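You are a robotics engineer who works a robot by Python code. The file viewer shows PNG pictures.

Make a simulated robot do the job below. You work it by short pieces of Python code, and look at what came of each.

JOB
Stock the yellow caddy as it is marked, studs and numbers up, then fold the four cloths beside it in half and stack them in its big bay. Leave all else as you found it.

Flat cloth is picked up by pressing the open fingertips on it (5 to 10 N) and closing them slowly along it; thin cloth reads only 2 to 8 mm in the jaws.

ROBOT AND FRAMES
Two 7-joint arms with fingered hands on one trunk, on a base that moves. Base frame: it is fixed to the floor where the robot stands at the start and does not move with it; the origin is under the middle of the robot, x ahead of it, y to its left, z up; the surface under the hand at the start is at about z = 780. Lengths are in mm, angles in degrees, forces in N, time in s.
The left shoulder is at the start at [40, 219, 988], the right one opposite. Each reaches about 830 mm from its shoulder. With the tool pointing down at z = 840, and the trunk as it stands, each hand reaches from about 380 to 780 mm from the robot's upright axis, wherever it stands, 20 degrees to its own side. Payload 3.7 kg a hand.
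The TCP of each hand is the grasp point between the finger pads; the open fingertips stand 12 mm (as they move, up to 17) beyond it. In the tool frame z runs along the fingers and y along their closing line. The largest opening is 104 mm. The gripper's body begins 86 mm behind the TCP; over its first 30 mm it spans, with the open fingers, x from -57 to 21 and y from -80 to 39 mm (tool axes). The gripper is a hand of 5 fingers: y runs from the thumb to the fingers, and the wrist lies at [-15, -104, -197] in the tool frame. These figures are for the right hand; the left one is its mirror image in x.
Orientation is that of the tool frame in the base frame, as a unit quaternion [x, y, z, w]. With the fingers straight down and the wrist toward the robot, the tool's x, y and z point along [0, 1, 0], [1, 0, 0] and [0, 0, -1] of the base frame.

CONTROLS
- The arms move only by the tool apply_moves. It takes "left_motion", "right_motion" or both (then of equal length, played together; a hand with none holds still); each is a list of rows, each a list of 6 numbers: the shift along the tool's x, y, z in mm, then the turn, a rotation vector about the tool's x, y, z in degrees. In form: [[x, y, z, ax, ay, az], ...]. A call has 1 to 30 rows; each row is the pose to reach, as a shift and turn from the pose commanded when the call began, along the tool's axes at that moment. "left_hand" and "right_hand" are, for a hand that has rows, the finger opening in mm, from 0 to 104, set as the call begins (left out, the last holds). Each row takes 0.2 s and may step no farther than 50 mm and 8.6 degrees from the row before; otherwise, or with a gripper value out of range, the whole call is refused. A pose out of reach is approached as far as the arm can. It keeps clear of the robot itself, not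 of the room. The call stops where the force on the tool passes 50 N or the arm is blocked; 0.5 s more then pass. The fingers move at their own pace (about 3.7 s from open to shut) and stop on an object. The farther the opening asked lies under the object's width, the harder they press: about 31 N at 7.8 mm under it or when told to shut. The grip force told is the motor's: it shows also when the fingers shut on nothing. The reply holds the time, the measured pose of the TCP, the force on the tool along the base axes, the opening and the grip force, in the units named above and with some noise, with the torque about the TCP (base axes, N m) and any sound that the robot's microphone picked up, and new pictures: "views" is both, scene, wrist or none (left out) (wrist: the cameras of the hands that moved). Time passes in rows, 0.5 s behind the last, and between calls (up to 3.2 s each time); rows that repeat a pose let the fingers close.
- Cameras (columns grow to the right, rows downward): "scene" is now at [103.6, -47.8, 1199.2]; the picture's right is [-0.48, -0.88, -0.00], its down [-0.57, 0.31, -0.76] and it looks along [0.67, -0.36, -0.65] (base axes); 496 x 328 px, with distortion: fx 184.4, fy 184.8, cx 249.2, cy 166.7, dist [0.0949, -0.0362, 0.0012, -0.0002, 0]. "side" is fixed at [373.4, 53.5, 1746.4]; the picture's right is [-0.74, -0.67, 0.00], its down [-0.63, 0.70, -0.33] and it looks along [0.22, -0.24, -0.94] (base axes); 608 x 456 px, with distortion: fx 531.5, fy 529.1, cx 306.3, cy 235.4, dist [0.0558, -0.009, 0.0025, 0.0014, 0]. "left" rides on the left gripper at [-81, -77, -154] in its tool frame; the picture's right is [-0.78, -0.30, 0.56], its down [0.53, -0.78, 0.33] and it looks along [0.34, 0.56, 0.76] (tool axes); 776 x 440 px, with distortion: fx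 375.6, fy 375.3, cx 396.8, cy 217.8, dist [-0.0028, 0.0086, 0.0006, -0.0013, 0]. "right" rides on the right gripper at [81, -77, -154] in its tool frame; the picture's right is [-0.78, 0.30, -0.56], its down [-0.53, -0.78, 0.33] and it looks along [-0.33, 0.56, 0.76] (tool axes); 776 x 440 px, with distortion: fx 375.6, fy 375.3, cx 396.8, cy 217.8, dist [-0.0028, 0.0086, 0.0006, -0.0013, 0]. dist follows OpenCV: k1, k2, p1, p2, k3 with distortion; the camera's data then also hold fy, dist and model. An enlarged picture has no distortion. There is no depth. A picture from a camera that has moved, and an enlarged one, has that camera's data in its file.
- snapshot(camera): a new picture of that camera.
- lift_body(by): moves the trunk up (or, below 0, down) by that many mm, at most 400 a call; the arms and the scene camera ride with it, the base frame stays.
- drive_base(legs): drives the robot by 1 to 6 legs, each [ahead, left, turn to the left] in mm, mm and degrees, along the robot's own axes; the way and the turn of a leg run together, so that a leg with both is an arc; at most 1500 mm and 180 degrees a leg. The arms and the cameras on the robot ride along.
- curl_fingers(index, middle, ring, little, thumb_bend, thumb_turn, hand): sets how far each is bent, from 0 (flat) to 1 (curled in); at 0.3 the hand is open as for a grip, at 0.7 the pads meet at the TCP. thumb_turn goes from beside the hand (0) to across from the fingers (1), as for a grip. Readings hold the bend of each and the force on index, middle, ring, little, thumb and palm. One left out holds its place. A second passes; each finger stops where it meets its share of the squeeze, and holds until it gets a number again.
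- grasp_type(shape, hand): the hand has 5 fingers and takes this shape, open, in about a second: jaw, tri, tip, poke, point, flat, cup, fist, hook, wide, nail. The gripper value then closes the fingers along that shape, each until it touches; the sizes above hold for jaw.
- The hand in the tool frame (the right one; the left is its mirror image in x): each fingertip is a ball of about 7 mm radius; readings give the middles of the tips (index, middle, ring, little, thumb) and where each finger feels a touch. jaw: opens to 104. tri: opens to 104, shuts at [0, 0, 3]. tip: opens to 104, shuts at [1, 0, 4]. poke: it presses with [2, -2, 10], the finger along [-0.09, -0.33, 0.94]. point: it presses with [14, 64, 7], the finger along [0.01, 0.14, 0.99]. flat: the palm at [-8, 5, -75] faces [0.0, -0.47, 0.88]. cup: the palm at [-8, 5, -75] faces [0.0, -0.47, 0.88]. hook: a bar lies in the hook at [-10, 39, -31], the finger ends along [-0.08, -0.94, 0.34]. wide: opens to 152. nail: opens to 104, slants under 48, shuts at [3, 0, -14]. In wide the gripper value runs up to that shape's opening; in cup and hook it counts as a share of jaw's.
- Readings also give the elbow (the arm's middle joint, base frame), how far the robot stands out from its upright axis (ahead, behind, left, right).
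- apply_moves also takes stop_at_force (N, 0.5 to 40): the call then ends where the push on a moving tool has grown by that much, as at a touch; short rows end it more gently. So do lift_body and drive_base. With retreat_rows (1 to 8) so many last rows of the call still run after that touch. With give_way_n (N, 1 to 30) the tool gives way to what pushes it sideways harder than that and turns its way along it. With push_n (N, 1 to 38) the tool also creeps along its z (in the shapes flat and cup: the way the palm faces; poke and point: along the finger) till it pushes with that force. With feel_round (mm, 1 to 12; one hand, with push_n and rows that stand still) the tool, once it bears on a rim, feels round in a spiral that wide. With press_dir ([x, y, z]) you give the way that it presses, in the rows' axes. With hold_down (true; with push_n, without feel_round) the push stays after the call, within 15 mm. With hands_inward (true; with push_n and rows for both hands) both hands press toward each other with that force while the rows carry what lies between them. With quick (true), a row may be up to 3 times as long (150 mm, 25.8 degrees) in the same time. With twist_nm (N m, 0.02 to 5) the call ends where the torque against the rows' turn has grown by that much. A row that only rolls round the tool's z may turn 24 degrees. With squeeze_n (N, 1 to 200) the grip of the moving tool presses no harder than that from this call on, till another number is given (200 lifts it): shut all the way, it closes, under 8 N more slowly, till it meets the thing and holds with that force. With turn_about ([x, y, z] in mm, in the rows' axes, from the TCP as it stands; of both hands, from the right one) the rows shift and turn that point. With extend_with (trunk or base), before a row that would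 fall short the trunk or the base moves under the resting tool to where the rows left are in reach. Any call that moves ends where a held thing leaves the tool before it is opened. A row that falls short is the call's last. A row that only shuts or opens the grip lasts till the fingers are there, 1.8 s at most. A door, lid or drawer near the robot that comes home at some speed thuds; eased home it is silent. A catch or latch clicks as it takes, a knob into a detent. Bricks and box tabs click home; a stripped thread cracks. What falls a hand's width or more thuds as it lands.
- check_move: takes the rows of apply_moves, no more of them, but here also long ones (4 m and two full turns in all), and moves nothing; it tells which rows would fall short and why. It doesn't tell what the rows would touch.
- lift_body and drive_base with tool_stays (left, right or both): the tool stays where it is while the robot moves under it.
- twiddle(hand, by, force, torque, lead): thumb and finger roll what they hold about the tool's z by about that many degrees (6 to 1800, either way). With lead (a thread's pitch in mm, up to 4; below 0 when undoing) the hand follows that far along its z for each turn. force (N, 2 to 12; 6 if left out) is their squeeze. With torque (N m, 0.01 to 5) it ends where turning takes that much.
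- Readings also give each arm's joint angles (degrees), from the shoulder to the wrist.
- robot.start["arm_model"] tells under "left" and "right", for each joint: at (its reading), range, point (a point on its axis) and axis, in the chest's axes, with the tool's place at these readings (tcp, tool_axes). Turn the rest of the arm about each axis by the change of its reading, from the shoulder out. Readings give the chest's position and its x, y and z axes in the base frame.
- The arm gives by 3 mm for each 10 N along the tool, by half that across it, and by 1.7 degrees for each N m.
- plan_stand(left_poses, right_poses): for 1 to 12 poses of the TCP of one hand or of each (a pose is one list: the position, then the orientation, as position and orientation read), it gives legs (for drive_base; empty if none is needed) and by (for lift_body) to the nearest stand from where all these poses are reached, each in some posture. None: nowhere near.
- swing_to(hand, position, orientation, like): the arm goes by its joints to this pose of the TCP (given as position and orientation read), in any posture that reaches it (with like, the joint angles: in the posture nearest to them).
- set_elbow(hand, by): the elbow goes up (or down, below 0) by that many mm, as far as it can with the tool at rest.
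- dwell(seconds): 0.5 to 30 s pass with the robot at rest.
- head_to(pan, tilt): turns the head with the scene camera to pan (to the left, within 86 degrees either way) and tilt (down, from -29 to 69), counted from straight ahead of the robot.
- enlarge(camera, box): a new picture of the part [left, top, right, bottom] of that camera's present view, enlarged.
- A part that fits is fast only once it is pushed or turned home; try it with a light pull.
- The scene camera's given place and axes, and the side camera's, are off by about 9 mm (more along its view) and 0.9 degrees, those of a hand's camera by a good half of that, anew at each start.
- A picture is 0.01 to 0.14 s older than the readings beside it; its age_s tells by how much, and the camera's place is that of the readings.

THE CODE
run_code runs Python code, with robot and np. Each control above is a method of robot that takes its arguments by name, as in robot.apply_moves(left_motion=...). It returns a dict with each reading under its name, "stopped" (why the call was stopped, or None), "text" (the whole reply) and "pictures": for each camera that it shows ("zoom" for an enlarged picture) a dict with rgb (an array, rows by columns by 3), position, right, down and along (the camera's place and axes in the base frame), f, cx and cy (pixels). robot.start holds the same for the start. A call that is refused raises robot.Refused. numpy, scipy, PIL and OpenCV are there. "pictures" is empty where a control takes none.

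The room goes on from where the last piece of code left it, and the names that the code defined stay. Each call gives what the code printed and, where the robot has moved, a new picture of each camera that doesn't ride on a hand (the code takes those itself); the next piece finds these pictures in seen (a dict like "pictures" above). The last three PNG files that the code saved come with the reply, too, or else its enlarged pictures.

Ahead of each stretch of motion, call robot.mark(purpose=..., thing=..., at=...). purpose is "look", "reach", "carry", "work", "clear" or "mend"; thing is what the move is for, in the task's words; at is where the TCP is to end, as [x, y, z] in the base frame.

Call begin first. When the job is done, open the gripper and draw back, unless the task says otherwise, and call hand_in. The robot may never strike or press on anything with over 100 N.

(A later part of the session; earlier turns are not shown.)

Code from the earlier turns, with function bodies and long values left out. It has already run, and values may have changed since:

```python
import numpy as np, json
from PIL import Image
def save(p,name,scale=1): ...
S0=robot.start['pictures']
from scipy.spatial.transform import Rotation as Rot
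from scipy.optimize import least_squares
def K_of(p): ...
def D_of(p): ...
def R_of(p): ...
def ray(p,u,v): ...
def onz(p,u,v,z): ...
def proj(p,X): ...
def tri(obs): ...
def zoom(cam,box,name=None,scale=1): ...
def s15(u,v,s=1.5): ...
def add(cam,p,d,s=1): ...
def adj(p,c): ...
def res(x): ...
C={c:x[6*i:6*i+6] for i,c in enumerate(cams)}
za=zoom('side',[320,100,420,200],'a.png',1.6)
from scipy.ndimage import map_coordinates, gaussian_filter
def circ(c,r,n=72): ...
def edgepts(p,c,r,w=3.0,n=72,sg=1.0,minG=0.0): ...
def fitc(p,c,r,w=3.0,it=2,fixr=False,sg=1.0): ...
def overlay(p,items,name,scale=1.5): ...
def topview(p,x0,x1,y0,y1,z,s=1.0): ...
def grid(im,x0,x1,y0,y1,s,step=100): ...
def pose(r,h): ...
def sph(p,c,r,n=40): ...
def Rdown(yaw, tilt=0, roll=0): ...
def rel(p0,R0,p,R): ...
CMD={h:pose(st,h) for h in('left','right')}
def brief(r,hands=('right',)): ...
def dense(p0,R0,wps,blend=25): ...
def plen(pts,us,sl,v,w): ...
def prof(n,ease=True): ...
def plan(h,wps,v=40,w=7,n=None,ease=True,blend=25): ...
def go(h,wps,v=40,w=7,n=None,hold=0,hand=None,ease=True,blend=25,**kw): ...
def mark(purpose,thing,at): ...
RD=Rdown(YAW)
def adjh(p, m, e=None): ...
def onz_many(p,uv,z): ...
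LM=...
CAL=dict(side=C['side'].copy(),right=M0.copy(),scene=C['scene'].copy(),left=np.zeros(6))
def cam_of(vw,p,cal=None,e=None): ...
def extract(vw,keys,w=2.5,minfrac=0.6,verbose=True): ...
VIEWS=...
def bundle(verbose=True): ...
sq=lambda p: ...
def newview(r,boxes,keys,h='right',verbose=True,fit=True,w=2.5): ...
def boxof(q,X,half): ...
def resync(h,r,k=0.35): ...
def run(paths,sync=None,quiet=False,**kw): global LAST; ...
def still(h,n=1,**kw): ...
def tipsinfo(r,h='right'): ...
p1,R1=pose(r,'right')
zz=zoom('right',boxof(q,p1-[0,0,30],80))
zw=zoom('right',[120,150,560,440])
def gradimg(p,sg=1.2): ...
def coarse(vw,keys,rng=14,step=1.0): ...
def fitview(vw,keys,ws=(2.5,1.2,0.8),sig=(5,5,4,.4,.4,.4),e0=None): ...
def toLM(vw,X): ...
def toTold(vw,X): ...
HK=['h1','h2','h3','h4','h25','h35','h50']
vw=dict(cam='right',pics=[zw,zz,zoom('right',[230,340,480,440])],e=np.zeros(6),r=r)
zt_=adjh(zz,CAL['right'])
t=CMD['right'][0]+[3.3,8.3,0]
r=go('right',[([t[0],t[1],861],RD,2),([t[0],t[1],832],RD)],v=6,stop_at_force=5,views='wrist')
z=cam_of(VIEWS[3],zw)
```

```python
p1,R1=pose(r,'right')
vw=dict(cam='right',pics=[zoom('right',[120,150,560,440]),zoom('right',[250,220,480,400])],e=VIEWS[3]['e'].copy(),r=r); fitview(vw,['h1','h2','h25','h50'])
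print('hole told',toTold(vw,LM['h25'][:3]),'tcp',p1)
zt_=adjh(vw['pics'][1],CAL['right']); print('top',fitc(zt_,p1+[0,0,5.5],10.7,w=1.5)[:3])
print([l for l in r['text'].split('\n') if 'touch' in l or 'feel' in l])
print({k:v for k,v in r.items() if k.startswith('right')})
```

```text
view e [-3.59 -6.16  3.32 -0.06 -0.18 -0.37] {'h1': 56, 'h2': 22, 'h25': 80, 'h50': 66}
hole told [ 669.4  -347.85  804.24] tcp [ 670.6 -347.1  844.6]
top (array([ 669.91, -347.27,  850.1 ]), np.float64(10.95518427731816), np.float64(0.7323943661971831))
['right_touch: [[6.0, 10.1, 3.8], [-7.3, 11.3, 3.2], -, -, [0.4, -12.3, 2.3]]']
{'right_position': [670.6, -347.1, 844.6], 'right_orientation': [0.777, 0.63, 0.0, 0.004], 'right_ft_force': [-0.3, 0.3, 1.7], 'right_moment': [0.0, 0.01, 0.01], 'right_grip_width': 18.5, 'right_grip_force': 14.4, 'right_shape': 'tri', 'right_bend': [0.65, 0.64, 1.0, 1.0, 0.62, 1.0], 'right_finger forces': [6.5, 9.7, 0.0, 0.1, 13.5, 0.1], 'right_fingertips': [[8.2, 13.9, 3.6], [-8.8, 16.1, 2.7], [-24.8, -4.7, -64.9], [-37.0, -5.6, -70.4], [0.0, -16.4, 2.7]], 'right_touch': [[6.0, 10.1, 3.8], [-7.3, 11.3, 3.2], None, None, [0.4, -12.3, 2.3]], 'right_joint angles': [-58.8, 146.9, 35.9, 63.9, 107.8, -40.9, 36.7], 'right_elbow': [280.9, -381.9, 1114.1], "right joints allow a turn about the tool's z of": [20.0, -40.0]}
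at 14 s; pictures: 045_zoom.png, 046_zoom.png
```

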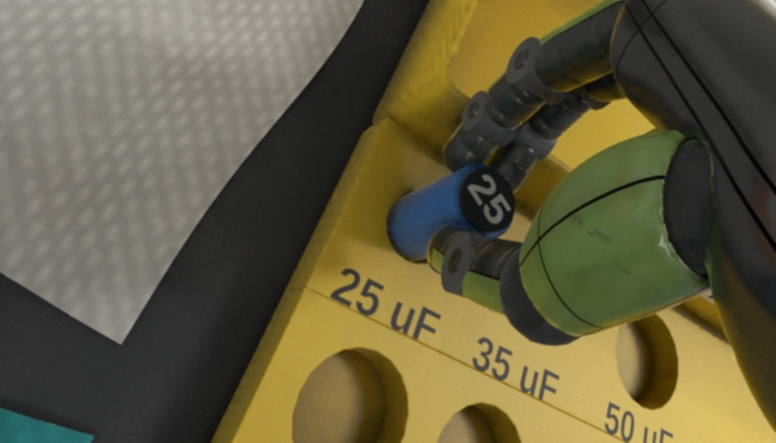

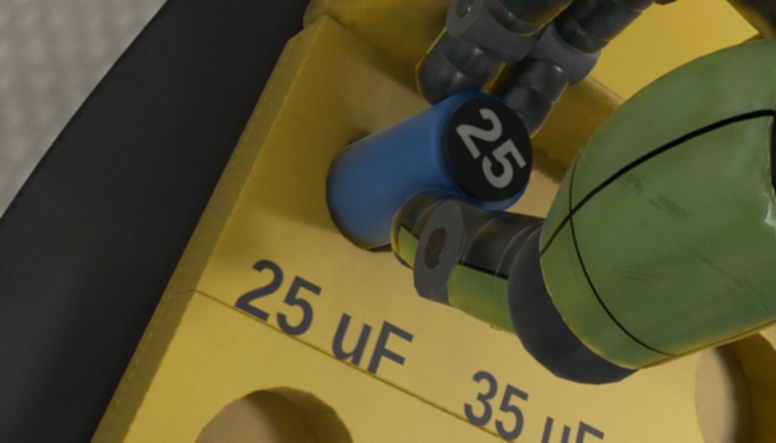

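```python
r=go('right',[([669.4,-347.8,843.5],RD,0.5),([669.4,-347.8,835],RD)],v=3,stop_at_force=5,ease=False); tipsinfo(r); print(r['right_touch'])
```

```text
t=14.8 stop=stopped in row 4 (right hand): the force on the tool changed by as much as was asked; the commanded pose now lies on the row's line, as far along as the tool got
 right p=[669.7, -347.4, 844.4] F=[-0.4, 0.7, 2.3] M=[-0.04, -0.01, -0.01] w=18.5 gf=14.3 ff=[6.6, 10.6, 0.0, 0.0, 13.4, 0.0]
 right joints allow a turn about the tool's z of: [20.0, -40.0] | stopped in row 4 (right hand): the force on the tool changed by as much as was asked; the commanded pose now lies on the row's line, as far along as the tool got
  tips [[8.2, 13.9, 3.6], [-8.8, 16.1, 2.7], [0.0, -16.4, 2.7]]
[[5.9, 9.4, 4.7], [-6.4, 10.8, 3.0], None, None, [0.3, -12.2, 3.0]]
at 15 s; pictures: scene, side
```

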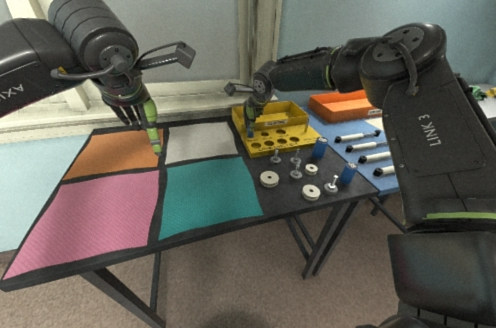

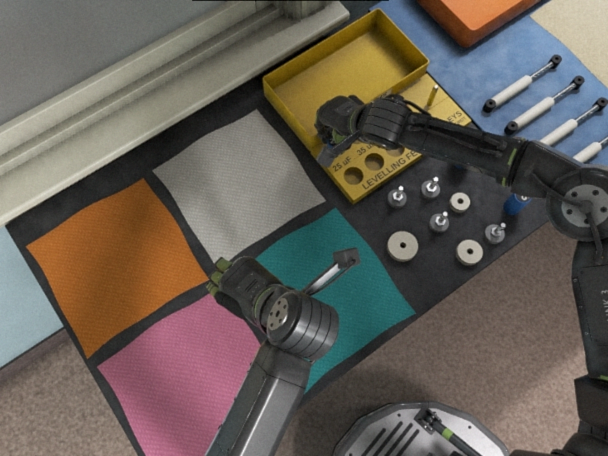

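```python
zb0=zoom('right',[250,220,480,400])
mark('clear','25 uF capacitor',[669.5,-347.5,890])
r=still('right',1,right_hand=32); tipsinfo(r)
zb1=zoom('right',[250,220,480,400])
Image.fromarray(np.vstack([zb0['rgb'],zb1['rgb']])).save('a.png')
```

```text
t=16.1 stop=None
 right p=[668.0, -347.1, 845.1] F=[-4.3, 1.4, 3.5] M=[-0.08, -0.1, -0.04] w=33.7 gf=0.0 ff=[0.1, 5.3, 0.0, 0.0, 0.0, 0.0]
 right joints allow a turn about the tool's z of: [20.0, -40.0]
  tips [[9.2, 23.2, 4.1], [-8.5, 22.3, 3.0], [-0.5, -24.2, 2.1]]
at 16 s; pictures: scene, side, a.png
```

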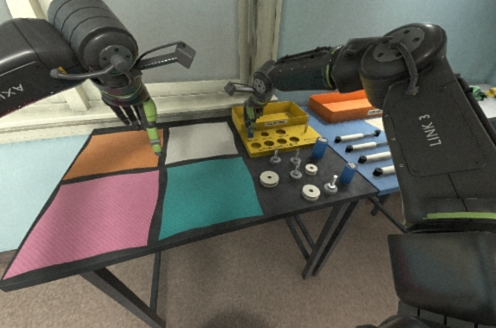

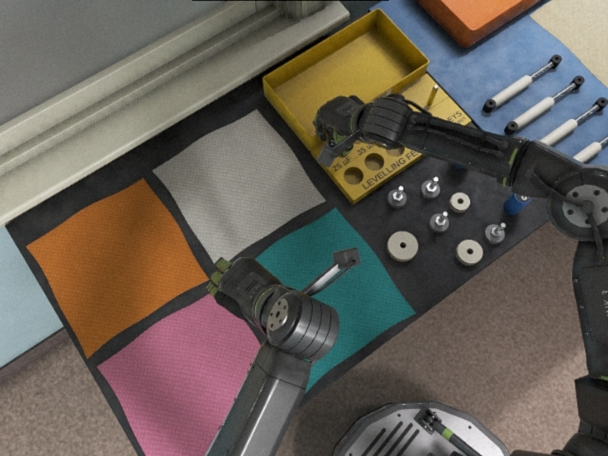

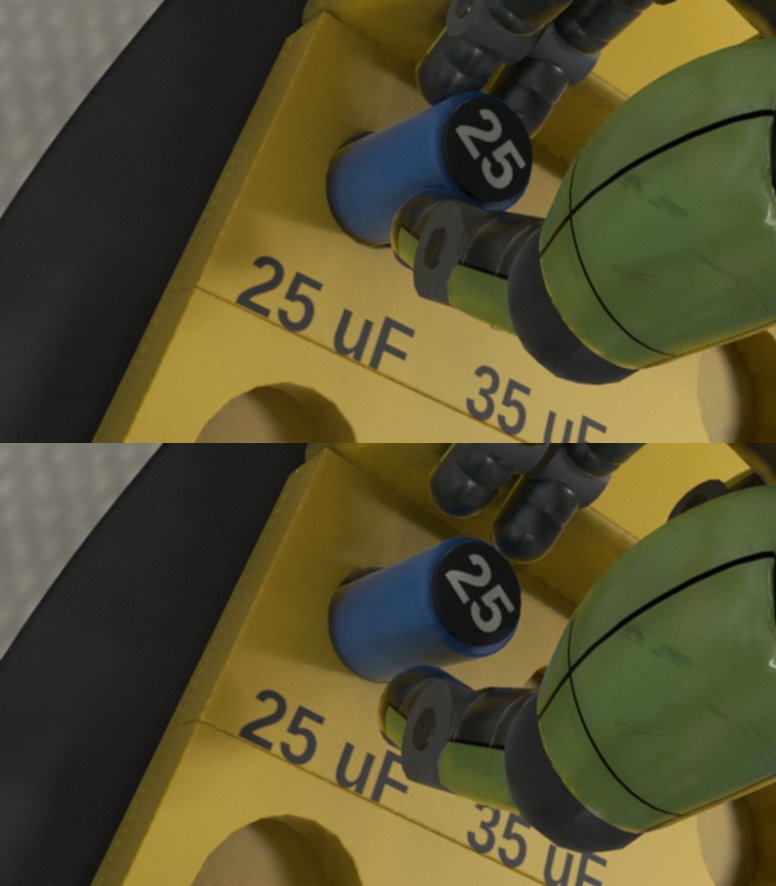

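```python
print(r['right_touch']); rtouch=r
p=CMD['right'][0]; U=RD.apply([0,1,0])
c=LM['c35'][:3]+[-0.8,-0.5,0]
r=go('right',[(p-3*U+[0,0,8],RD,3),(p-3*U+[0,0,45],RD)],v=20)
mark('reach','35 uF capacitor',[c[0],c[1],842])
r=go('right',[([600,-380,905],RD,30),([c[0]+20,c[1]+10,900],RD,25),([c[0],c[1],869],RD)],hand=50,views='wrist')
print(r['right_joint angles'])
def hover_fit(r,X,rad,half=80,w=4,name='a.png',h='right'):
    q=adjh(r['pictures'][h],CAL[h]); zz=zoom(h,boxof(q,X,half)); z=adjh(zz,CAL[h])
    vw=dict(cam=h,pics=[zz],e=np.zeros(6)); LM['_']=np.r_[X,rad]; b=coarse(vw,['_'],rng=9)
    c,rr,fr,_=fitc(z,np.array(X)+[b[1],b[2],0],rad,w=1.2)
    p1,R1=pose(r,h); tips=p1+R1.apply(r[h+'_fingertips'])
    overlay(z,[circ(c,rr)]+[sph(z,tips[i],7) for i in (0,1,4)],name,1.3); print('fit',c,round(rr,2),round(fr,2)); return c,rr
c35,_=hover_fit(r,c,13.96)
zoom('scene',[225,90,325,165],'b.png',2); zoom('side',[290,100,390,175],'c.png',1.4);
```

```text
[None, [-9.6, 35.3, 2.3], None, None, None]
t=17.6 stop=None
 right p=[666.1, -347.0, 888.7] F=[0.0, 0.3, 0.0] M=[-0.04, 0.0, -0.02] w=34.0 gf=0.1 ff=[0.0, 0.0, 0.1, 0.0, 0.0, 0.0]
 right joints allow a turn about the tool's z of: [20.0, -40.0]
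t=20.5 stop=None
 right p=[337.7, -505.3, 870.6] F=[0.2, 0.2, 0.3] M=[-0.03, 0.05, -0.01] w=49.5 gf=0.2 ff=[0.1, 0.0, 0.0, 0.0, 0.0, 0.1]
 right joints allow a turn about the tool's z of: [60.0, -180.0]
[-6.7, 62.1, 50.8, 118.2, 66.9, -103.6, 13.6]
fit [ 338.33 -504.22  846.69] 14.02 0.82
at 21 s; pictures: scene, side, a.png, b.png, c.png
```

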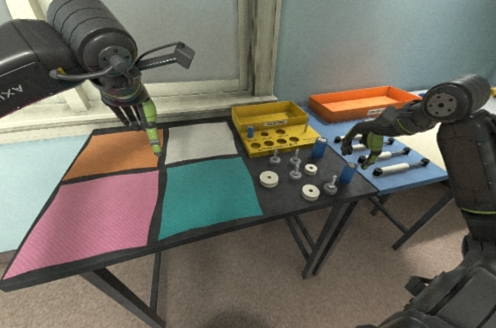

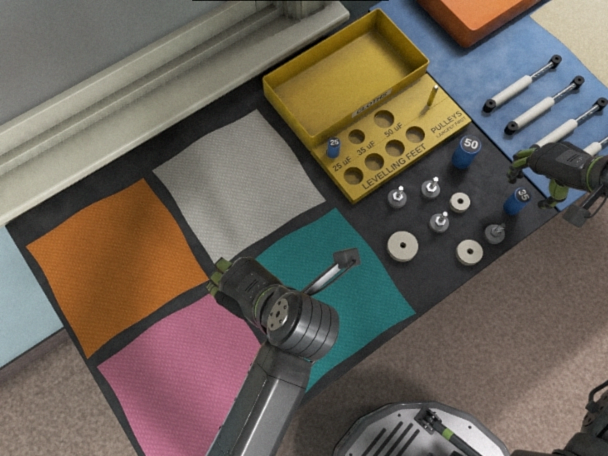

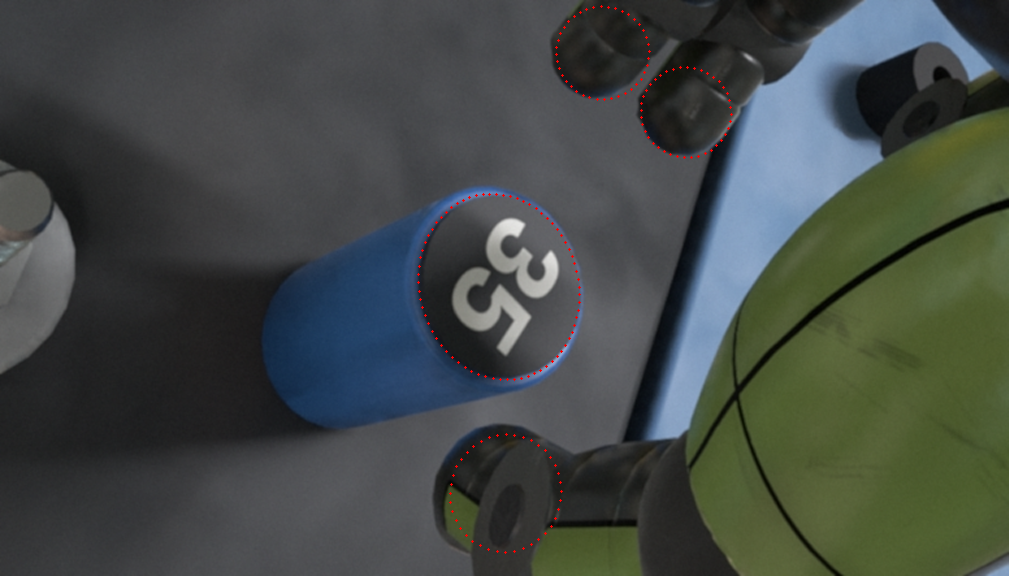

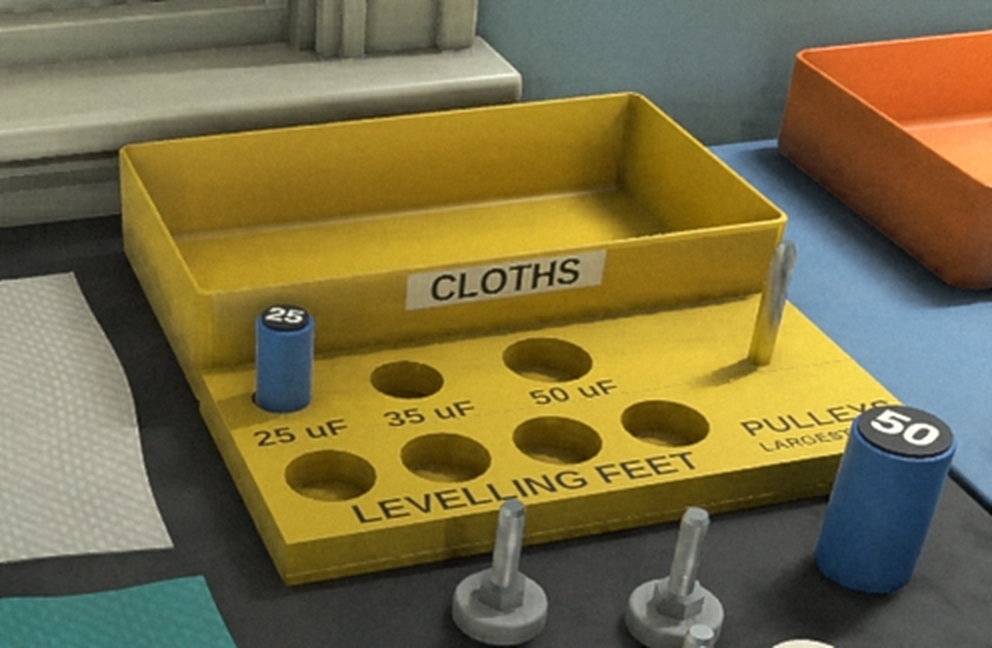

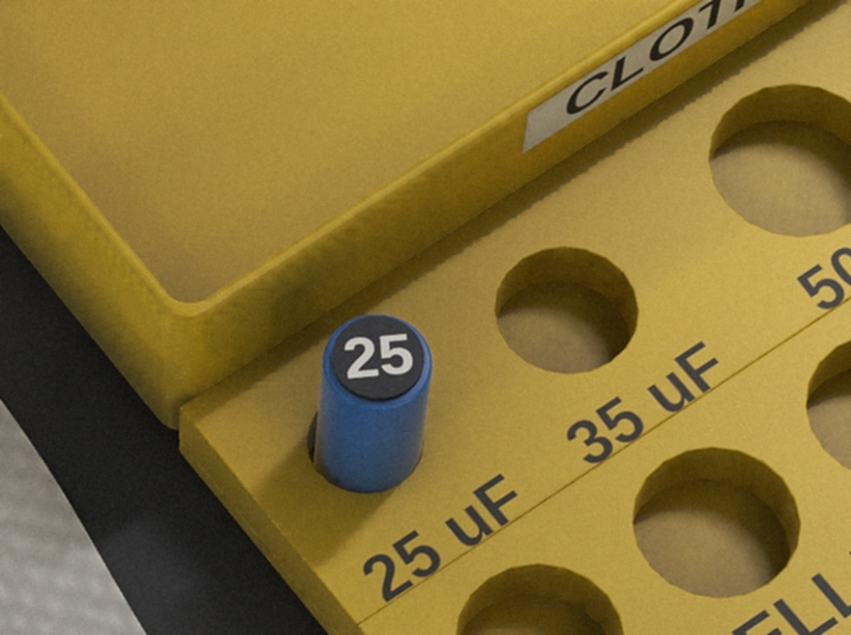

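```python
R58=Rdown(58); h=LM['h35']
print(robot.check_move(right_motion=[rel(*CMD['right'],[h[0]+3,h[1]+6,z],R58) for z in (930,870,842)])['text'])
r=go('right',[([c35[0],c35[1],841],RD)],v=20,quiet=True)
r=still('right',1,right_hand=0,squeeze_n=14); tipsinfo(r)
```

```text
right hand would fall short: row 1, 2, 3 (row 1: joint 1, 5 at its end (1 is at the shoulder); short by 45.0 mm and 9.0 degrees; no clear posture reaches the last pose from here; it does with the base 100.0 mm ahead and 0.0 to the left; it does with the tool turned by [-16.0, -25.0, 0.0] degrees about the base axes; with extend_with the robot looks for a place from which the rows are in reach)
right fingertips at the last pose, as now bent (base frame): [[666.0, -375.0, 836.0], [681.0, -384.0, 836.0], [674.0, -426.0, 895.0], [683.0, -432.0, 902.0], [639.0, -434.0, 838.0]]
t=23.6 stop=None
 right p=[338.2, -504.1, 841.0] F=[-0.1, -0.2, 0.1] M=[0.01, -0.01, 0.0] w=24.4 gf=10.7 ff=[4.1, 5.6, 0.0, 0.1, 9.1, 0.0]
 right joints allow a turn about the tool's z of: [180.0, -190.0]
  tips [[9.9, 18.2, 2.7], [-9.1, 18.9, 4.4], [0.4, -20.6, 3.0]]
at 24 s; pictures: scene, side
```

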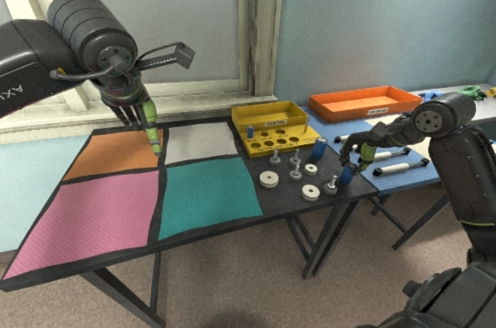

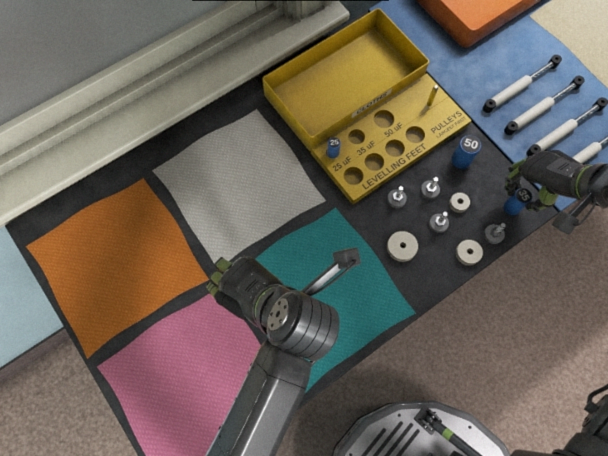

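```python
for yaw in (-70,-82,-95):
    Ry=Rdown(yaw); print(yaw,robot.check_move(right_motion=[rel(*CMD['right'],[338,-504,925],RD)]+[rel(*CMD['right'],[h[0]+3,h[1]+6,z],Ry) for z in (930,870,842)])['text'])
    print(robot.check_move(right_motion=[rel(*CMD['right'],[338,-504,925],RD)]+[rel(*CMD['right'],[642,-475,z],Ry) for z in (930,870,846)])['text'].split('\n')[0])
AM=robot.start['arm_model']
def fk(h,q,chest=(0.5,-2.1,986.9),head=0.0):
    m=AM[h]; Rm=np.eye(3); t=np.zeros(3); pts=[]
    for i in range(7):
        a=np.array(m['axis'][i]); a=a/np.linalg.norm(a); c=np.array(m['point'][i]); pts.append(Rm@c+t)
        Ri=Rot.from_rotvec(a*np.radians(q[i]-m['at'][i])).as_matrix(); t=t+Rm@(c-Ri@c); Rm=Rm@Ri
    Rz=Rot.from_euler('z',head,degrees=True).as_matrix()
    return Rz@(Rm@np.array(m['tcp'])+t)+chest, Rot.from_matrix(Rz@Rm@np.array(m['tool_axes']).T), np.array(pts)@Rz.T+chest
pp,RR,pts=fk('right',r['right_joint angles']); print(pp,r['right_position'],RR.as_quat(),r['right_orientation'],pts[3],r['right_elbow'])
```

```text
-70 right hand would fall short: row 2, 3, 4 (row 2: joint 1, 2 at its end (1 is at the shoulder); short by 21.0 mm and 3.0 degrees; another posture of the arm reaches the last pose; with extend_with the robot looks for a place from which the rows are in reach)
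right fingertips at the last pose, as now bent (base frame): [[672.0, -421.0, 838.0], [655.0, -428.0, 838.0], [631.0, -409.0, 902.0], [621.0, -413.0, 909.0], [651.0, -387.0, 839.0]]
right hand would fall short: row 2, 4 (row 2: joint 1, 2 at its end (1 is at the shoulder); short by 4.0 mm and 1.0 degrees; another posture of the arm reaches the last pose; with extend_with the robot looks for a place from which the rows are in reach)
-82 right hand would fall short: row 2, 3, 4 (row 2: joint 1, 2 at its end (1 is at the shoulder); short by 35.0 mm and 7.0 degrees; another posture of the arm reaches the last pose; with extend_with the robot looks for a place from which the rows are in reach)
right fingertips at the last pose, as now bent (base frame): [[669.0, -424.0, 838.0], [651.0, -428.0, 838.0], [631.0, -404.0, 902.0], [620.0, -405.0, 909.0], [655.0, -387.0, 839.0]]
right hand would fall short: row 2, 3, 4 (row 2: joint 1, 2 at its end (1 is at the shoulder); short by 19.0 mm and 4.0 degrees; another posture of the arm reaches the last pose; with extend_with the robot looks for a place from which the rows are in reach)
-95 right hand would fall short: row 2, 3, 4 (row 2: joint 1, 2 at its end (1 is at the shoulder); short by 50.0 mm and 12.0 degrees; no clear posture reaches the last pose from here; it does with the base 100.0 mm ahead and 0.0 to the left; it does with the tool turned by [-1.0, -15.0, 0.0] degrees about the base axes; with extend_with the robot looks for a place from which the rows are in reach)
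right fingertips at the last pose, as now bent (base frame): [[664.0, -426.0, 838.0], [646.0, -426.0, 838.0], [633.0, -398.0, 902.0], [622.0, -397.0, 909.0], [660.0, -387.0, 839.0]]
right hand would fall short: row 2, 3, 4 (row 2: joint 1, 2 at its end (1 is at the shoulder); short by 33.0 mm and 8.0 degrees; no clear posture reaches the last pose from here; it does with the base 100.0 mm ahead and 0.0 to the left; it does with the tool turned by [-1.0, -15.0, 0.0] degrees about the base axes; with extend_with the robot looks for a place from which the rows are in reach)
[ 337.91 -502.85  844.01] [338.2, -504.1, 841.0] [ 0.78  0.63 -0.   -0.  ] [0.775, 0.631, -0.003, -0.004] [  19.37 -500.87  842.41] [18.9, -501.1, 841.2]
at 24 s; pictures: scene, side
```

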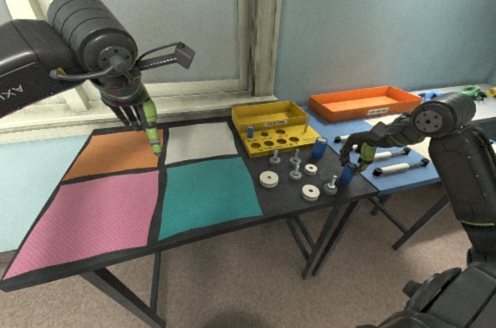

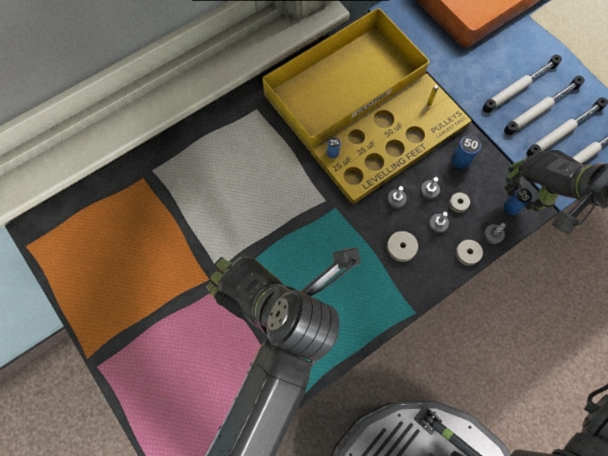

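```python
import time
def fkf(h,q):
    m=AMn[h]; Rm=np.eye(3); t=np.zeros(3); pts=np.zeros((7,3)); ax=np.zeros((7,3))
    for i in range(7):
        a=m['axis'][i]; c=m['point'][i]; pts[i]=Rm@c+t; ax[i]=Rm@a; th=np.radians(q[i]-m['at'][i]); Kx=m['K'][i]
        Ri=np.eye(3)+np.sin(th)*Kx+(1-np.cos(th))*Kx@Kx; t=t+Rm@(c-Ri@c); Rm=Rm@Ri
    return Rm@m['tcp']+t,Rm@m['T'],pts,ax
AMn={}
for h_ in AM:
    m=AM[h_]; A=np.array(m['axis']); A/=np.linalg.norm(A,axis=1)[:,None]; U_,_,V_=np.linalg.svd(np.array(m['tool_axes']).T)
    AMn[h_]=dict(axis=A,point=np.array(m['point']),at=np.array(m['at']),tcp=np.array(m['tcp']),T=U_@V_,rng=np.array(m['range']),K=[np.array([[0,-a[2],a[1]],[a[2],0,-a[0]],[-a[1],a[0],0]]) for a in A])
def ik(h,p,R,q0,base=(0,0,0),cz=987,it=80):
    Rz=Rot.from_euler('z',-base[2],degrees=True); pt=Rz.apply(np.array(p,float)-[base[0],base[1],cz]); Rt=(Rz*R).as_matrix(); q=np.array(q0,float); lo,hi=AMn[h]['rng'].T
    for k in range(it):
        pp,Rm,pts,ax=fkf(h,q); e=np.r_[pt-pp,200*Rot.from_matrix(Rt@Rm.T).as_rotvec()]
        J=np.vstack([np.cross(ax,pp-pts).T,200*ax.T])*np.pi/180; Ji=J.T@np.linalg.inv(J@J.T+0.05*np.eye(6))
        g=(np.exp(-(q-lo)/15)-np.exp(-(hi-q)/15))*(10 if k<it-8 else 0)
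        dq=Ji@e+(np.eye(7)-Ji@J)@g; dq*=min(1,12/max(np.abs(dq).max(),1e-9)); q=np.clip(q+dq,lo,hi)
    pp,Rm,pts,ax=fkf(h,q); err=np.linalg.norm(np.r_[pt-pp,200*Rot.from_matrix(Rt@Rm.T).as_rotvec()])
    return q,err,np.minimum(q-lo,hi-q).min(),Rz.inv().apply(pts)+[base[0],base[1],cz]
q0=r['right_joint angles']
T=[('h35',[657,-406,843],-65),('h35hi',[657,-406,925],-65),('h50',[642,-475,848],-65),('h1',[605,-338,840],-12),('peg',[596,-565,885],-12),('pM',[344,-373,797],-12),('fD',[331,-435,830],-12)]
for cz in (987,1050,1110,1170):
    print(cz)
    for n,p,y in T:
        q,e,mg,pts=ik('right',p,Rdown(y),q0,cz=cz); print('  ',n,q.round(0),round(e,1),round(mg),pts[3].round(0))
sc=adj(S0['scene'],C['scene']); sd=sq(S0['side'])
U=np.array([np.cos(np.radians(-12)),np.sin(np.radians(-12)),0]); Vv=np.array([-U[1],U[0],0])
UV=lambda X:np.array([np.dot(X,U),np.dot(X,Vv),X[2]])
print('leg feet',[UV(onz(sc,*s15(*a,2.4),0)) for a in((735,668),(755,658),(948,596))])
print('left leg',[UV(onz(sc,*s15(*a,2.4),z)) for a,z in(((225,655),750),((395,780),350),((395,780),450))])
for z in (150,250,350): print('base rim',z,[onz(sd,*s15(*a,2),z).round(0) for a in((668,905),(750,822),(830,804),(900,815),(1015,905))])
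```

```text
987
   h35 [-66. 147.  47.  50.  88. -73.  85.] 46.5 0 [ 295. -377. 1087.]
   h35hi [-65. 147.  57.  43.  84. -83.  76.] 54.9 0 [ 294. -375. 1093.]
   h50 [-66. 147.  39.  48.  93. -67.  78.] 0.0 0 [ 294. -380. 1087.]
   h1 [-53. 136.  39.  85.  89. -45.  53.] 0.0 11 [ 236. -430. 1119.]
   peg [-55. 127.  35.  48. 126. -49.  -5.] 0.0 11 [ 214. -462. 1092.]
   pM [-26.  69.  38. 140.  58. -86.  46.] 0.0 4 [  10. -518.  891.]
   fD [-30.  64.  55. 132.  67. -90.  30.] 0.0 12 [ -12. -510.  877.]
1050
   h35 [ 73.  30. -51.  50.  23. -93.  72.] 0.0 22 [ 315. -361.  983.]
   h35hi [-66. 147.  50.  49.  87. -76.  83.] 43.0 0 [ 295. -377. 1151.]
   h50 [ 72.  35. -45.  50.  22. -89.  64.] 0.0 26 [ 298. -389.  982.]
   h1 [ 61.  48. -47.  86.  46. -78.  38.] 0.0 37 [ 241. -443.  955.]
   peg [ 67.  54. -32.  52.  56. -73.  -4.] 0.0 42 [ 227. -467.  992.]
   pM [-26.  61.  27. 138.  46. -80.  42.] 0.0 6 [ -10. -498.  911.]
   fD [-30.  55.  46. 133.  57. -84.  26.] 0.0 11 [ -31. -487.  899.]
1110
   h35 [ 67.  28. -46.  48.  17. -88.  73.] 0.0 27 [ 309. -351. 1010.]
   h35hi [ 77.  30. -53.  50.  25. -94.  71.] 0.0 21 [ 317. -363. 1058.]
   h50 [ 65.  33. -41.  48.  17. -84.  66.] 0.0 31 [ 293. -381. 1011.]
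   h1 [ 51.  45. -42.  84.  39. -74.  37.] 0.0 41 [ 231. -432.  977.]
   peg [ 59.  53. -29.  52.  56. -67.  -4.] 0.0 48 [ 219. -464. 1024.]
   pM [-25.  50.  19. 134.  35. -76.  35.] 0.0 10 [ -29. -464.  923.]
   fD [-28.  47.  37. 130.  47. -79.  20.] 0.0 14 [ -46. -456.  920.]
1170
   h35 [ 62.  24. -41.  42.  12. -80.  74.] 0.0 35 [ 306. -334. 1044.]
   h35hi [ 69.  28. -48.  49.  19. -90.  73.] 0.0 25 [ 311. -355. 1082.]
   h50 [ 60.  30. -37.  42.  13. -77.  67.] 0.0 38 [ 292. -365. 1046.]
   h1 [ 43.  41. -37.  80.  34. -68.  35.] 0.0 47 [ 221. -416. 1003.]
   peg [ 52.  50. -25.  49.  54. -61.  -7.] 0.0 47 [ 217. -454. 1057.]
   pM [-25.  39.  15. 128.  27. -69.  27.] 0.0 16 [ -45. -423.  944.]
   fD [-27.  38.  31. 125.  40. -73.  13.] 0.0 19 [ -56. -420.  947.]
leg feet [array([ 423.18, -455.36,    0.  ]), array([ 429.58, -512.82,    0.  ]), array([  432.94, -1084.87,     0.  ])]
left leg [array([372.63, 244.79, 750.  ]), array([346.21, 207.93, 350.  ]), array([319.38, 180.48, 450.  ])]
base rim 150 [array([257.,  61., 150.]), array([242., -98., 150.]), array([ 174., -194.,  150.]), array([  93., -249.,  150.]), array([ -91., -261.,  150.])]
base rim 250 [array([264.,  60., 250.]), array([250., -89., 250.]), array([ 186., -179.,  250.]), array([ 110., -230.,  250.]), array([ -62., -242.,  250.])]
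base rim 350 [array([271.,  59., 350.]), array([258., -80., 350.]), array([ 199., -163.,  350.]), array([ 128., -212.,  350.]), array([ -33., -223.,  350.])]
at 24 s; pictures: none, as the robot has not moved
```

```python
h=LM['h35']
mark('carry','35 uF capacitor',[h[0],h[1],845])
r=robot.lift_body(by=130); LAST=r; brief(r,('right','left'))
for h_ in('left','right'): CMD[h_]=(pose(r,h_)[0],CMD[h_][1]); resync(h_,r)
print(r['right_joint angles'],r['chest position'])
R70=Rdown(-72)
pa=plan('right',[([h[0]+1,h[1]+3,930],R70,40),([h[0]+1,h[1]+3,873],R70)])
print(len(pa),robot.check_move(right_motion=[rel(*CMD['right'],*a) for a in pa]+[rel(*CMD['right'],[h[0]+3,h[1]+5,840],R70)])['text'])
```

```text
t=25.7 stop=None
 right p=[339.1, -504.4, 969.6] F=[-0.4, 0.1, 0.0] M=[-0.02, -0.03, -0.01] w=24.4 gf=14.3 ff=[4.8, 7.2, 0.0, 0.0, 12.3, 0.0]
 left p=[545.4, -27.2, 1083.7] F=[-0.2, 0.1, 0.4] M=[-0.01, 0.0, 0.0] w=103.6 gf=0.0 ff=[0.0, 0.0, 0.0, 0.1, 0.0, 0.0]
[-12.9, 59.4, 51.4, 119.6, 65.0, -98.6, 13.0] [1.4, -2.5, 1117.2]
12 every row is in reach
right fingertips at the last pose, as now bent (base frame): [[671.0, -423.0, 839.0], [654.0, -429.0, 838.0], [631.0, -412.0, 907.0], [619.0, -414.0, 913.0], [651.0, -388.0, 839.0]]
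at 26 s; pictures: scene, side
```

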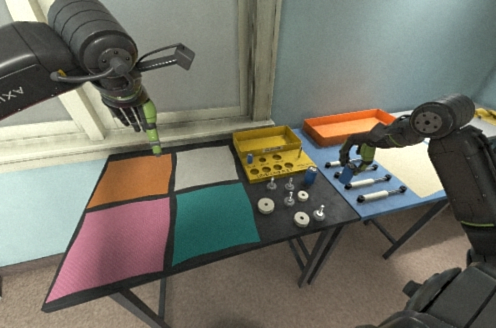

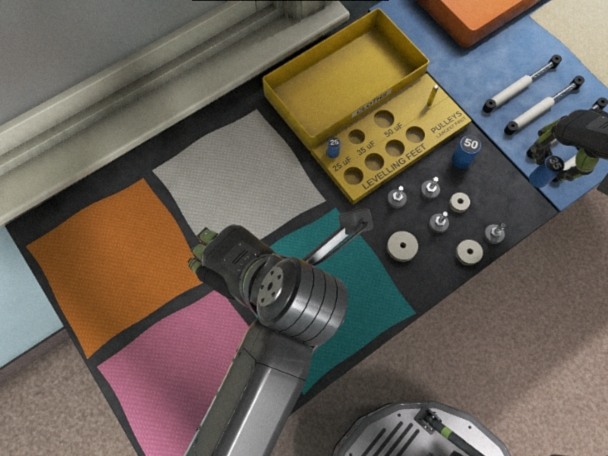

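```python
r=run({'right':pa},views='wrist'); tipsinfo(r); print(r['right_joint angles'],r['right_elbow'])
def holeview(r,keys,X,half=150,rng=12,name='a.png'):
    q=adjh(r['pictures']['right'],CAL['right'])
    vw=dict(cam='right',pics=[zoom('right',boxof(q,X,half)),zoom('right',boxof(q,pose(r,'right')[0]-[0,0,30],85))],e=np.zeros(6),r=r)
    print(coarse(vw,keys,rng=rng)); fitview(vw,keys)
    overlay(cam_of(vw,vw['pics'][0]),[circ(LM[k][:3],LM[k][3]) for k in HK],name,1.4); return vw
vw=holeview(r,['h1','h2','h3','h35'],LM['h2'][:3]*0.5+LM['h35'][:3]*0.5)
p1,R1=pose(r,'right'); zt_=adjh(vw['pics'][1],CAL['right'])
ct=fitc(zt_,p1+[0,0,5.7],14,w=2); cb=fitc(zt_,p1-[0,0,54.5],15.2,w=2,fixr=True); print('top',ct[:3],'bottom',cb[:3],'hole',toTold(vw,LM['h35'][:3]))
overlay(zt_,[circ(ct[0],ct[1]),circ(cb[0],cb[1])],'b.png',1.4)
```

```text
t=29.6 stop=None
 right p=[654.1, -410.9, 874.9] F=[-0.2, 0.4, -0.6] M=[-0.05, -0.04, 0.0] w=24.4 gf=14.0 ff=[4.8, 7.1, 0.0, 0.1, 12.4, 0.0]
 right joints allow a turn about the tool's z of: [20.0, -110.0]
  tips [[8.8, 18.2, 2.7], [-9.1, 18.9, 4.4], [0.4, -20.6, 3.0]]
[67.0, 24.2, -36.1, 48.2, 7.2, -95.0, 73.5] [317.0, -338.3, 1017.0]
(np.float32(2.6516888), np.float64(4.0), np.float64(2.0))
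view e [-0.31  0.65 -0.19 -0.63  0.82  0.02] {'h1': 20, 'h2': 80, 'h3': 45, 'h35': 70}
top (array([ 654.3 , -408.42,  880.6 ]), np.float64(14.560699728054681), np.float64(0.6911764705882353)) bottom (array([ 655.72, -409.97,  820.4 ]), 15.2, np.float64(0.65)) hole [ 656.99 -410.88  806.14]
at 30 s; pictures: scene, side, a.png, b.png
```

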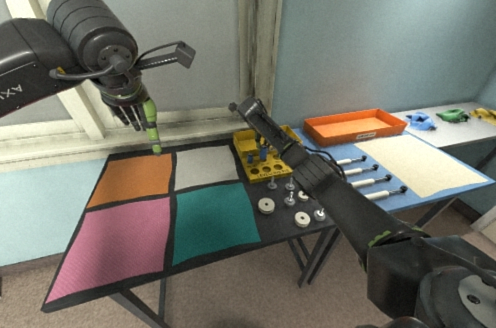

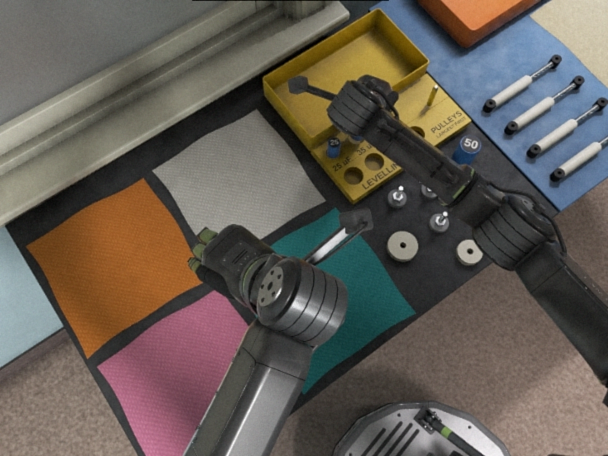

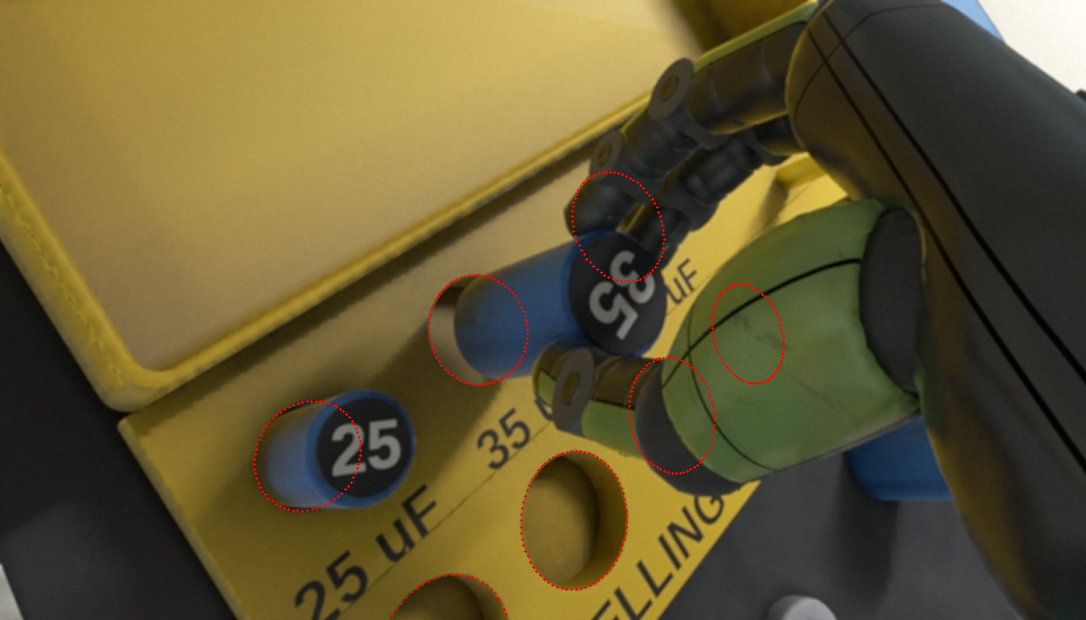

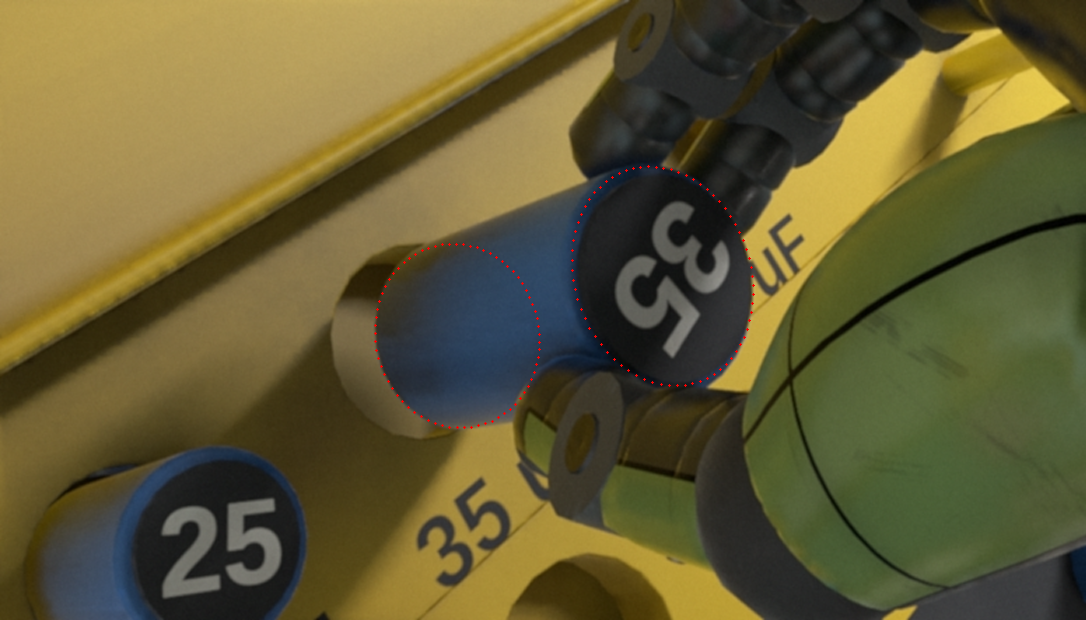

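```python
t=CMD['right'][0]+[1.1,-0.7,0]
r=go('right',[([t[0],t[1],868],R70,2),([t[0],t[1],839],R70)],v=6,stop_at_force=5,views='wrist'); tipsinfo(r); print(r['right_touch'])
zoom('right',[220,200,480,400],'a.png',1.2);
```

```text
t=31.9 stop=stopped in row 8 (right hand): the force on the tool changed by as much as was asked; the commanded pose now lies on the row's line, as far along as the tool got
 right p=[655.8, -411.3, 845.9] F=[0.2, 0.1, 1.5] M=[0.04, 0.04, -0.01] w=24.4 gf=14.3 ff=[4.8, 7.5, 0.0, 0.1, 12.6, 0.0]
 right joints allow a turn about the tool's z of: [10.0, -110.0] | stopped in row 8 (right hand): the force on the tool changed by as much as was asked; the commanded pose now lies on the row's line, as far along as the tool got
  tips [[8.8, 18.2, 2.7], [-9.1, 18.9, 4.4], [0.4, -20.6, 3.0]]
[[7.2, 13.5, 4.0], [-7.2, 14.8, 3.9], None, None, [-0.7, -16.2, 3.2]]
at 32 s; pictures: scene, side, a.png
```

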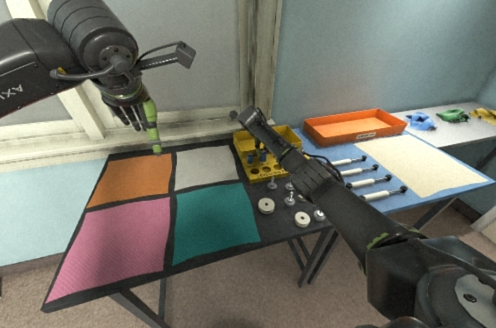

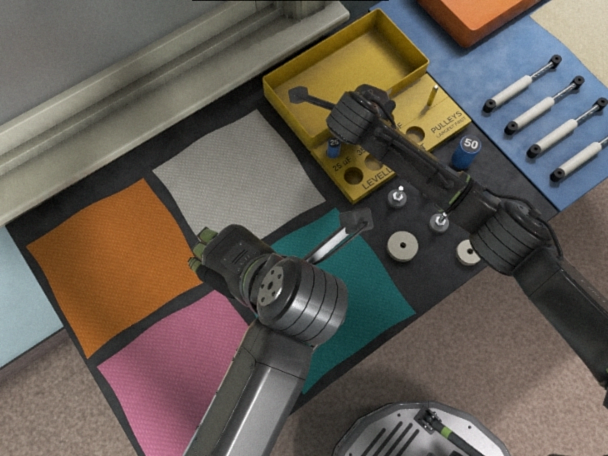

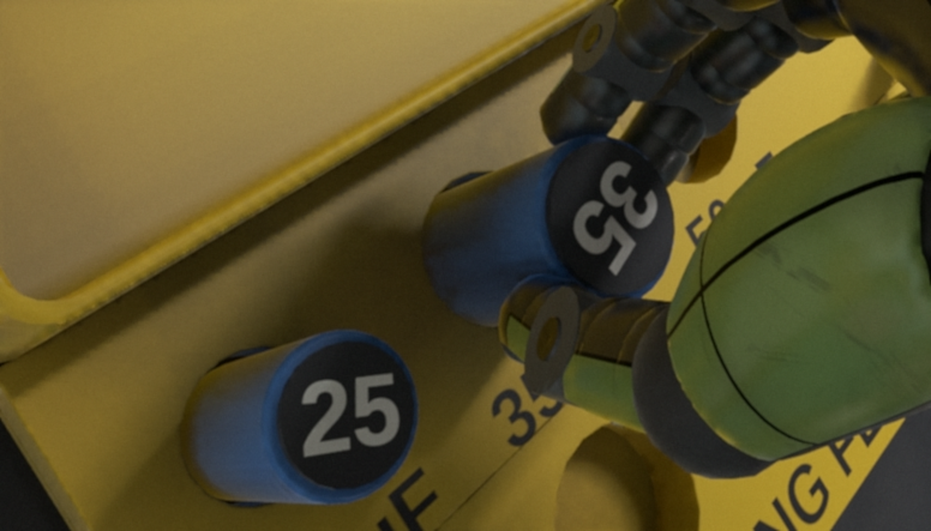

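```python
c=LM['c50'][:3]
print(ik('right',[c[0],c[1],846],R70,r['right_joint angles'],cz=1117)[:3])
def release(thing,hand,up=40,wait=2,h='right',back=(0,0,0)):
    p,R=CMD[h]; e=p+[0,0,up]+np.array(back); mark('clear',thing,e)
    pa=[(p,R)]*wait+plan(h,[(e,R)],v=22)
    return run({h:pa},**{h+'_hand':hand})
r=release('35 uF capacitor',38,up=42)
mark('reach','50 uF capacitor',[c[0],c[1],846])
r=go('right',[([c[0]+25,c[1]+15,900],R70,25),([c[0]+1.5,c[1],875],R70)],hand=58,views='wrist'); print(r['right_joint angles'])
c50,_=hover_fit(r,c,17.3)
```

```text
(array([ 43.6 ,  67.75, -43.7 ,  94.11,  37.32, -93.21,  89.01]), np.float64(2.1878515005305595e-13), np.float64(21.79273749964561))
t=34.2 stop=None
 right p=[655.4, -411.3, 887.0] F=[0.0, 0.1, -0.1] M=[-0.01, -0.01, 0.01] w=38.9 gf=0.1 ff=[0.2, 0.0, 0.1, 0.1, 0.0, 0.0]
 right joints allow a turn about the tool's z of: [20.0, -110.0]
t=36.3 stop=None
 right p=[472.6, -523.1, 876.9] F=[0.1, 0.4, 0.1] M=[-0.04, 0.02, -0.02] w=55.8 gf=0.0 ff=[0.0, 0.1, 0.2, 0.0, 0.1, 0.0]
 right joints allow a turn about the tool's z of: [100.0, -160.0]
[32.3, 56.0, -15.4, 96.1, 23.1, -105.6, 73.8]
fit [ 474.21 -522.26  852.09] 17.88 0.95
at 36 s; pictures: scene, side, a.png
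```

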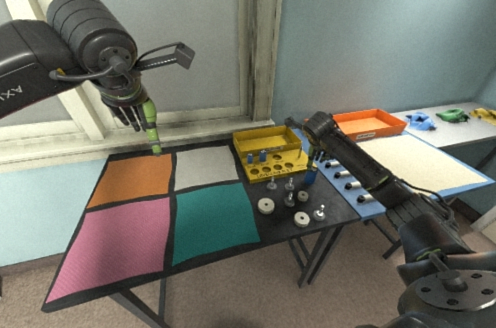

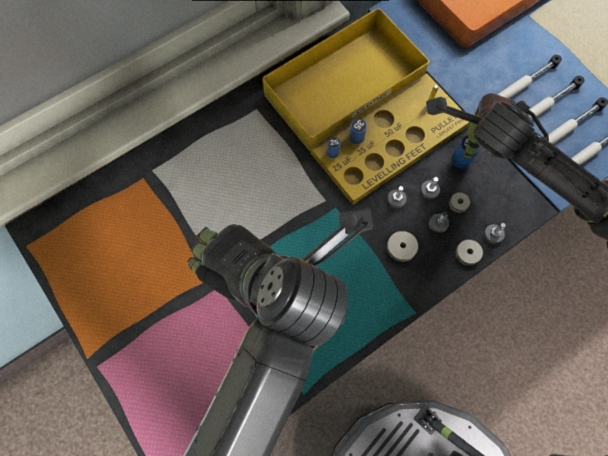

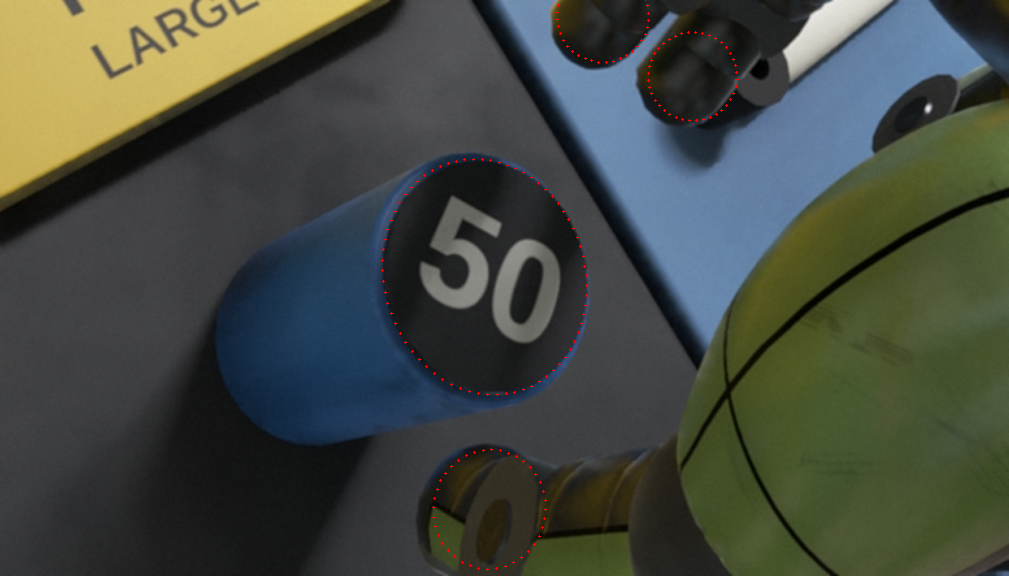

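```python
r=go('right',[([c50[0],c50[1],846],R70)],v=20,quiet=True)
r=still('right',1,right_hand=0,squeeze_n=15); tipsinfo(r)
h=LM['h50']; p=CMD['right'][0]
if r['right_grip_width']>25:
    mark('carry','50 uF capacitor',[h[0],h[1],850])
    r=go('right',[([p[0],p[1],895],R70,20),([h[0]+3,h[1]+1.5,895],R70,15),([h[0]+3,h[1]+1.5,877],R70)],v=32,views='wrist'); tipsinfo(r)
    vw=holeview(r,['h2','h3','h50'],LM['h3'][:3]*0.5+LM['h50'][:3]*0.5)
    p1,R1=pose(r,'right'); zt_=adjh(vw['pics'][1],CAL['right'])
    ct=fitc(zt_,p1+[0,0,6.1],17.9,w=2); cb=fitc(zt_,p1-[0,0,59.5],19.2,w=2.5,fixr=True); print('top',ct[:3],'bottom',cb[:3],'hole',toTold(vw,LM['h50'][:3]))
    overlay(zt_,[circ(ct[0],ct[1]),circ(cb[0],cb[1])],'b.png',1.4)
```

```text
t=39.2 stop=None
 right p=[473.7, -522.2, 844.5] F=[0.3, -0.1, 0.3] M=[0.0, 0.03, -0.02] w=33.0 gf=14.8 ff=[7.1, 7.0, 0.0, 0.0, 14.0, 0.1]
 right joints allow a turn about the tool's z of: [100.0, -160.0]
  tips [[8.8, 22.6, 4.8], [-8.3, 23.5, 3.1], [0.2, -24.4, 3.1]]
t=41.9 stop=None
 right p=[642.7, -478.3, 876.8] F=[0.3, 0.4, -0.9] M=[-0.04, 0.05, -0.03] w=32.3 gf=14.8 ff=[6.8, 6.6, 0.1, 0.0, 14.2, 0.0]
 right joints allow a turn about the tool's z of: [20.0, -100.0]
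  tips [[8.8, 22.6, 4.8], [-9.4, 23.8, 3.8], [0.2, -24.4, 3.1]]
(np.float32(2.2678936), np.float64(5.0), np.float64(2.0))
view e [-1.1  -1.17  0.33  0.02  0.83  0.09] {'h3': 45, 'h50': 69}
top (array([ 642.03, -477.37,  882.9 ]), np.float64(18.433251262304136), np.float64(0.6197183098591549)) bottom (array([ 642.26, -477.97,  817.3 ]), 19.2, np.float64(0.5714285714285714)) hole [ 643.42 -479.3   806.68]
at 42 s; pictures: scene, side, a.png, b.png
```

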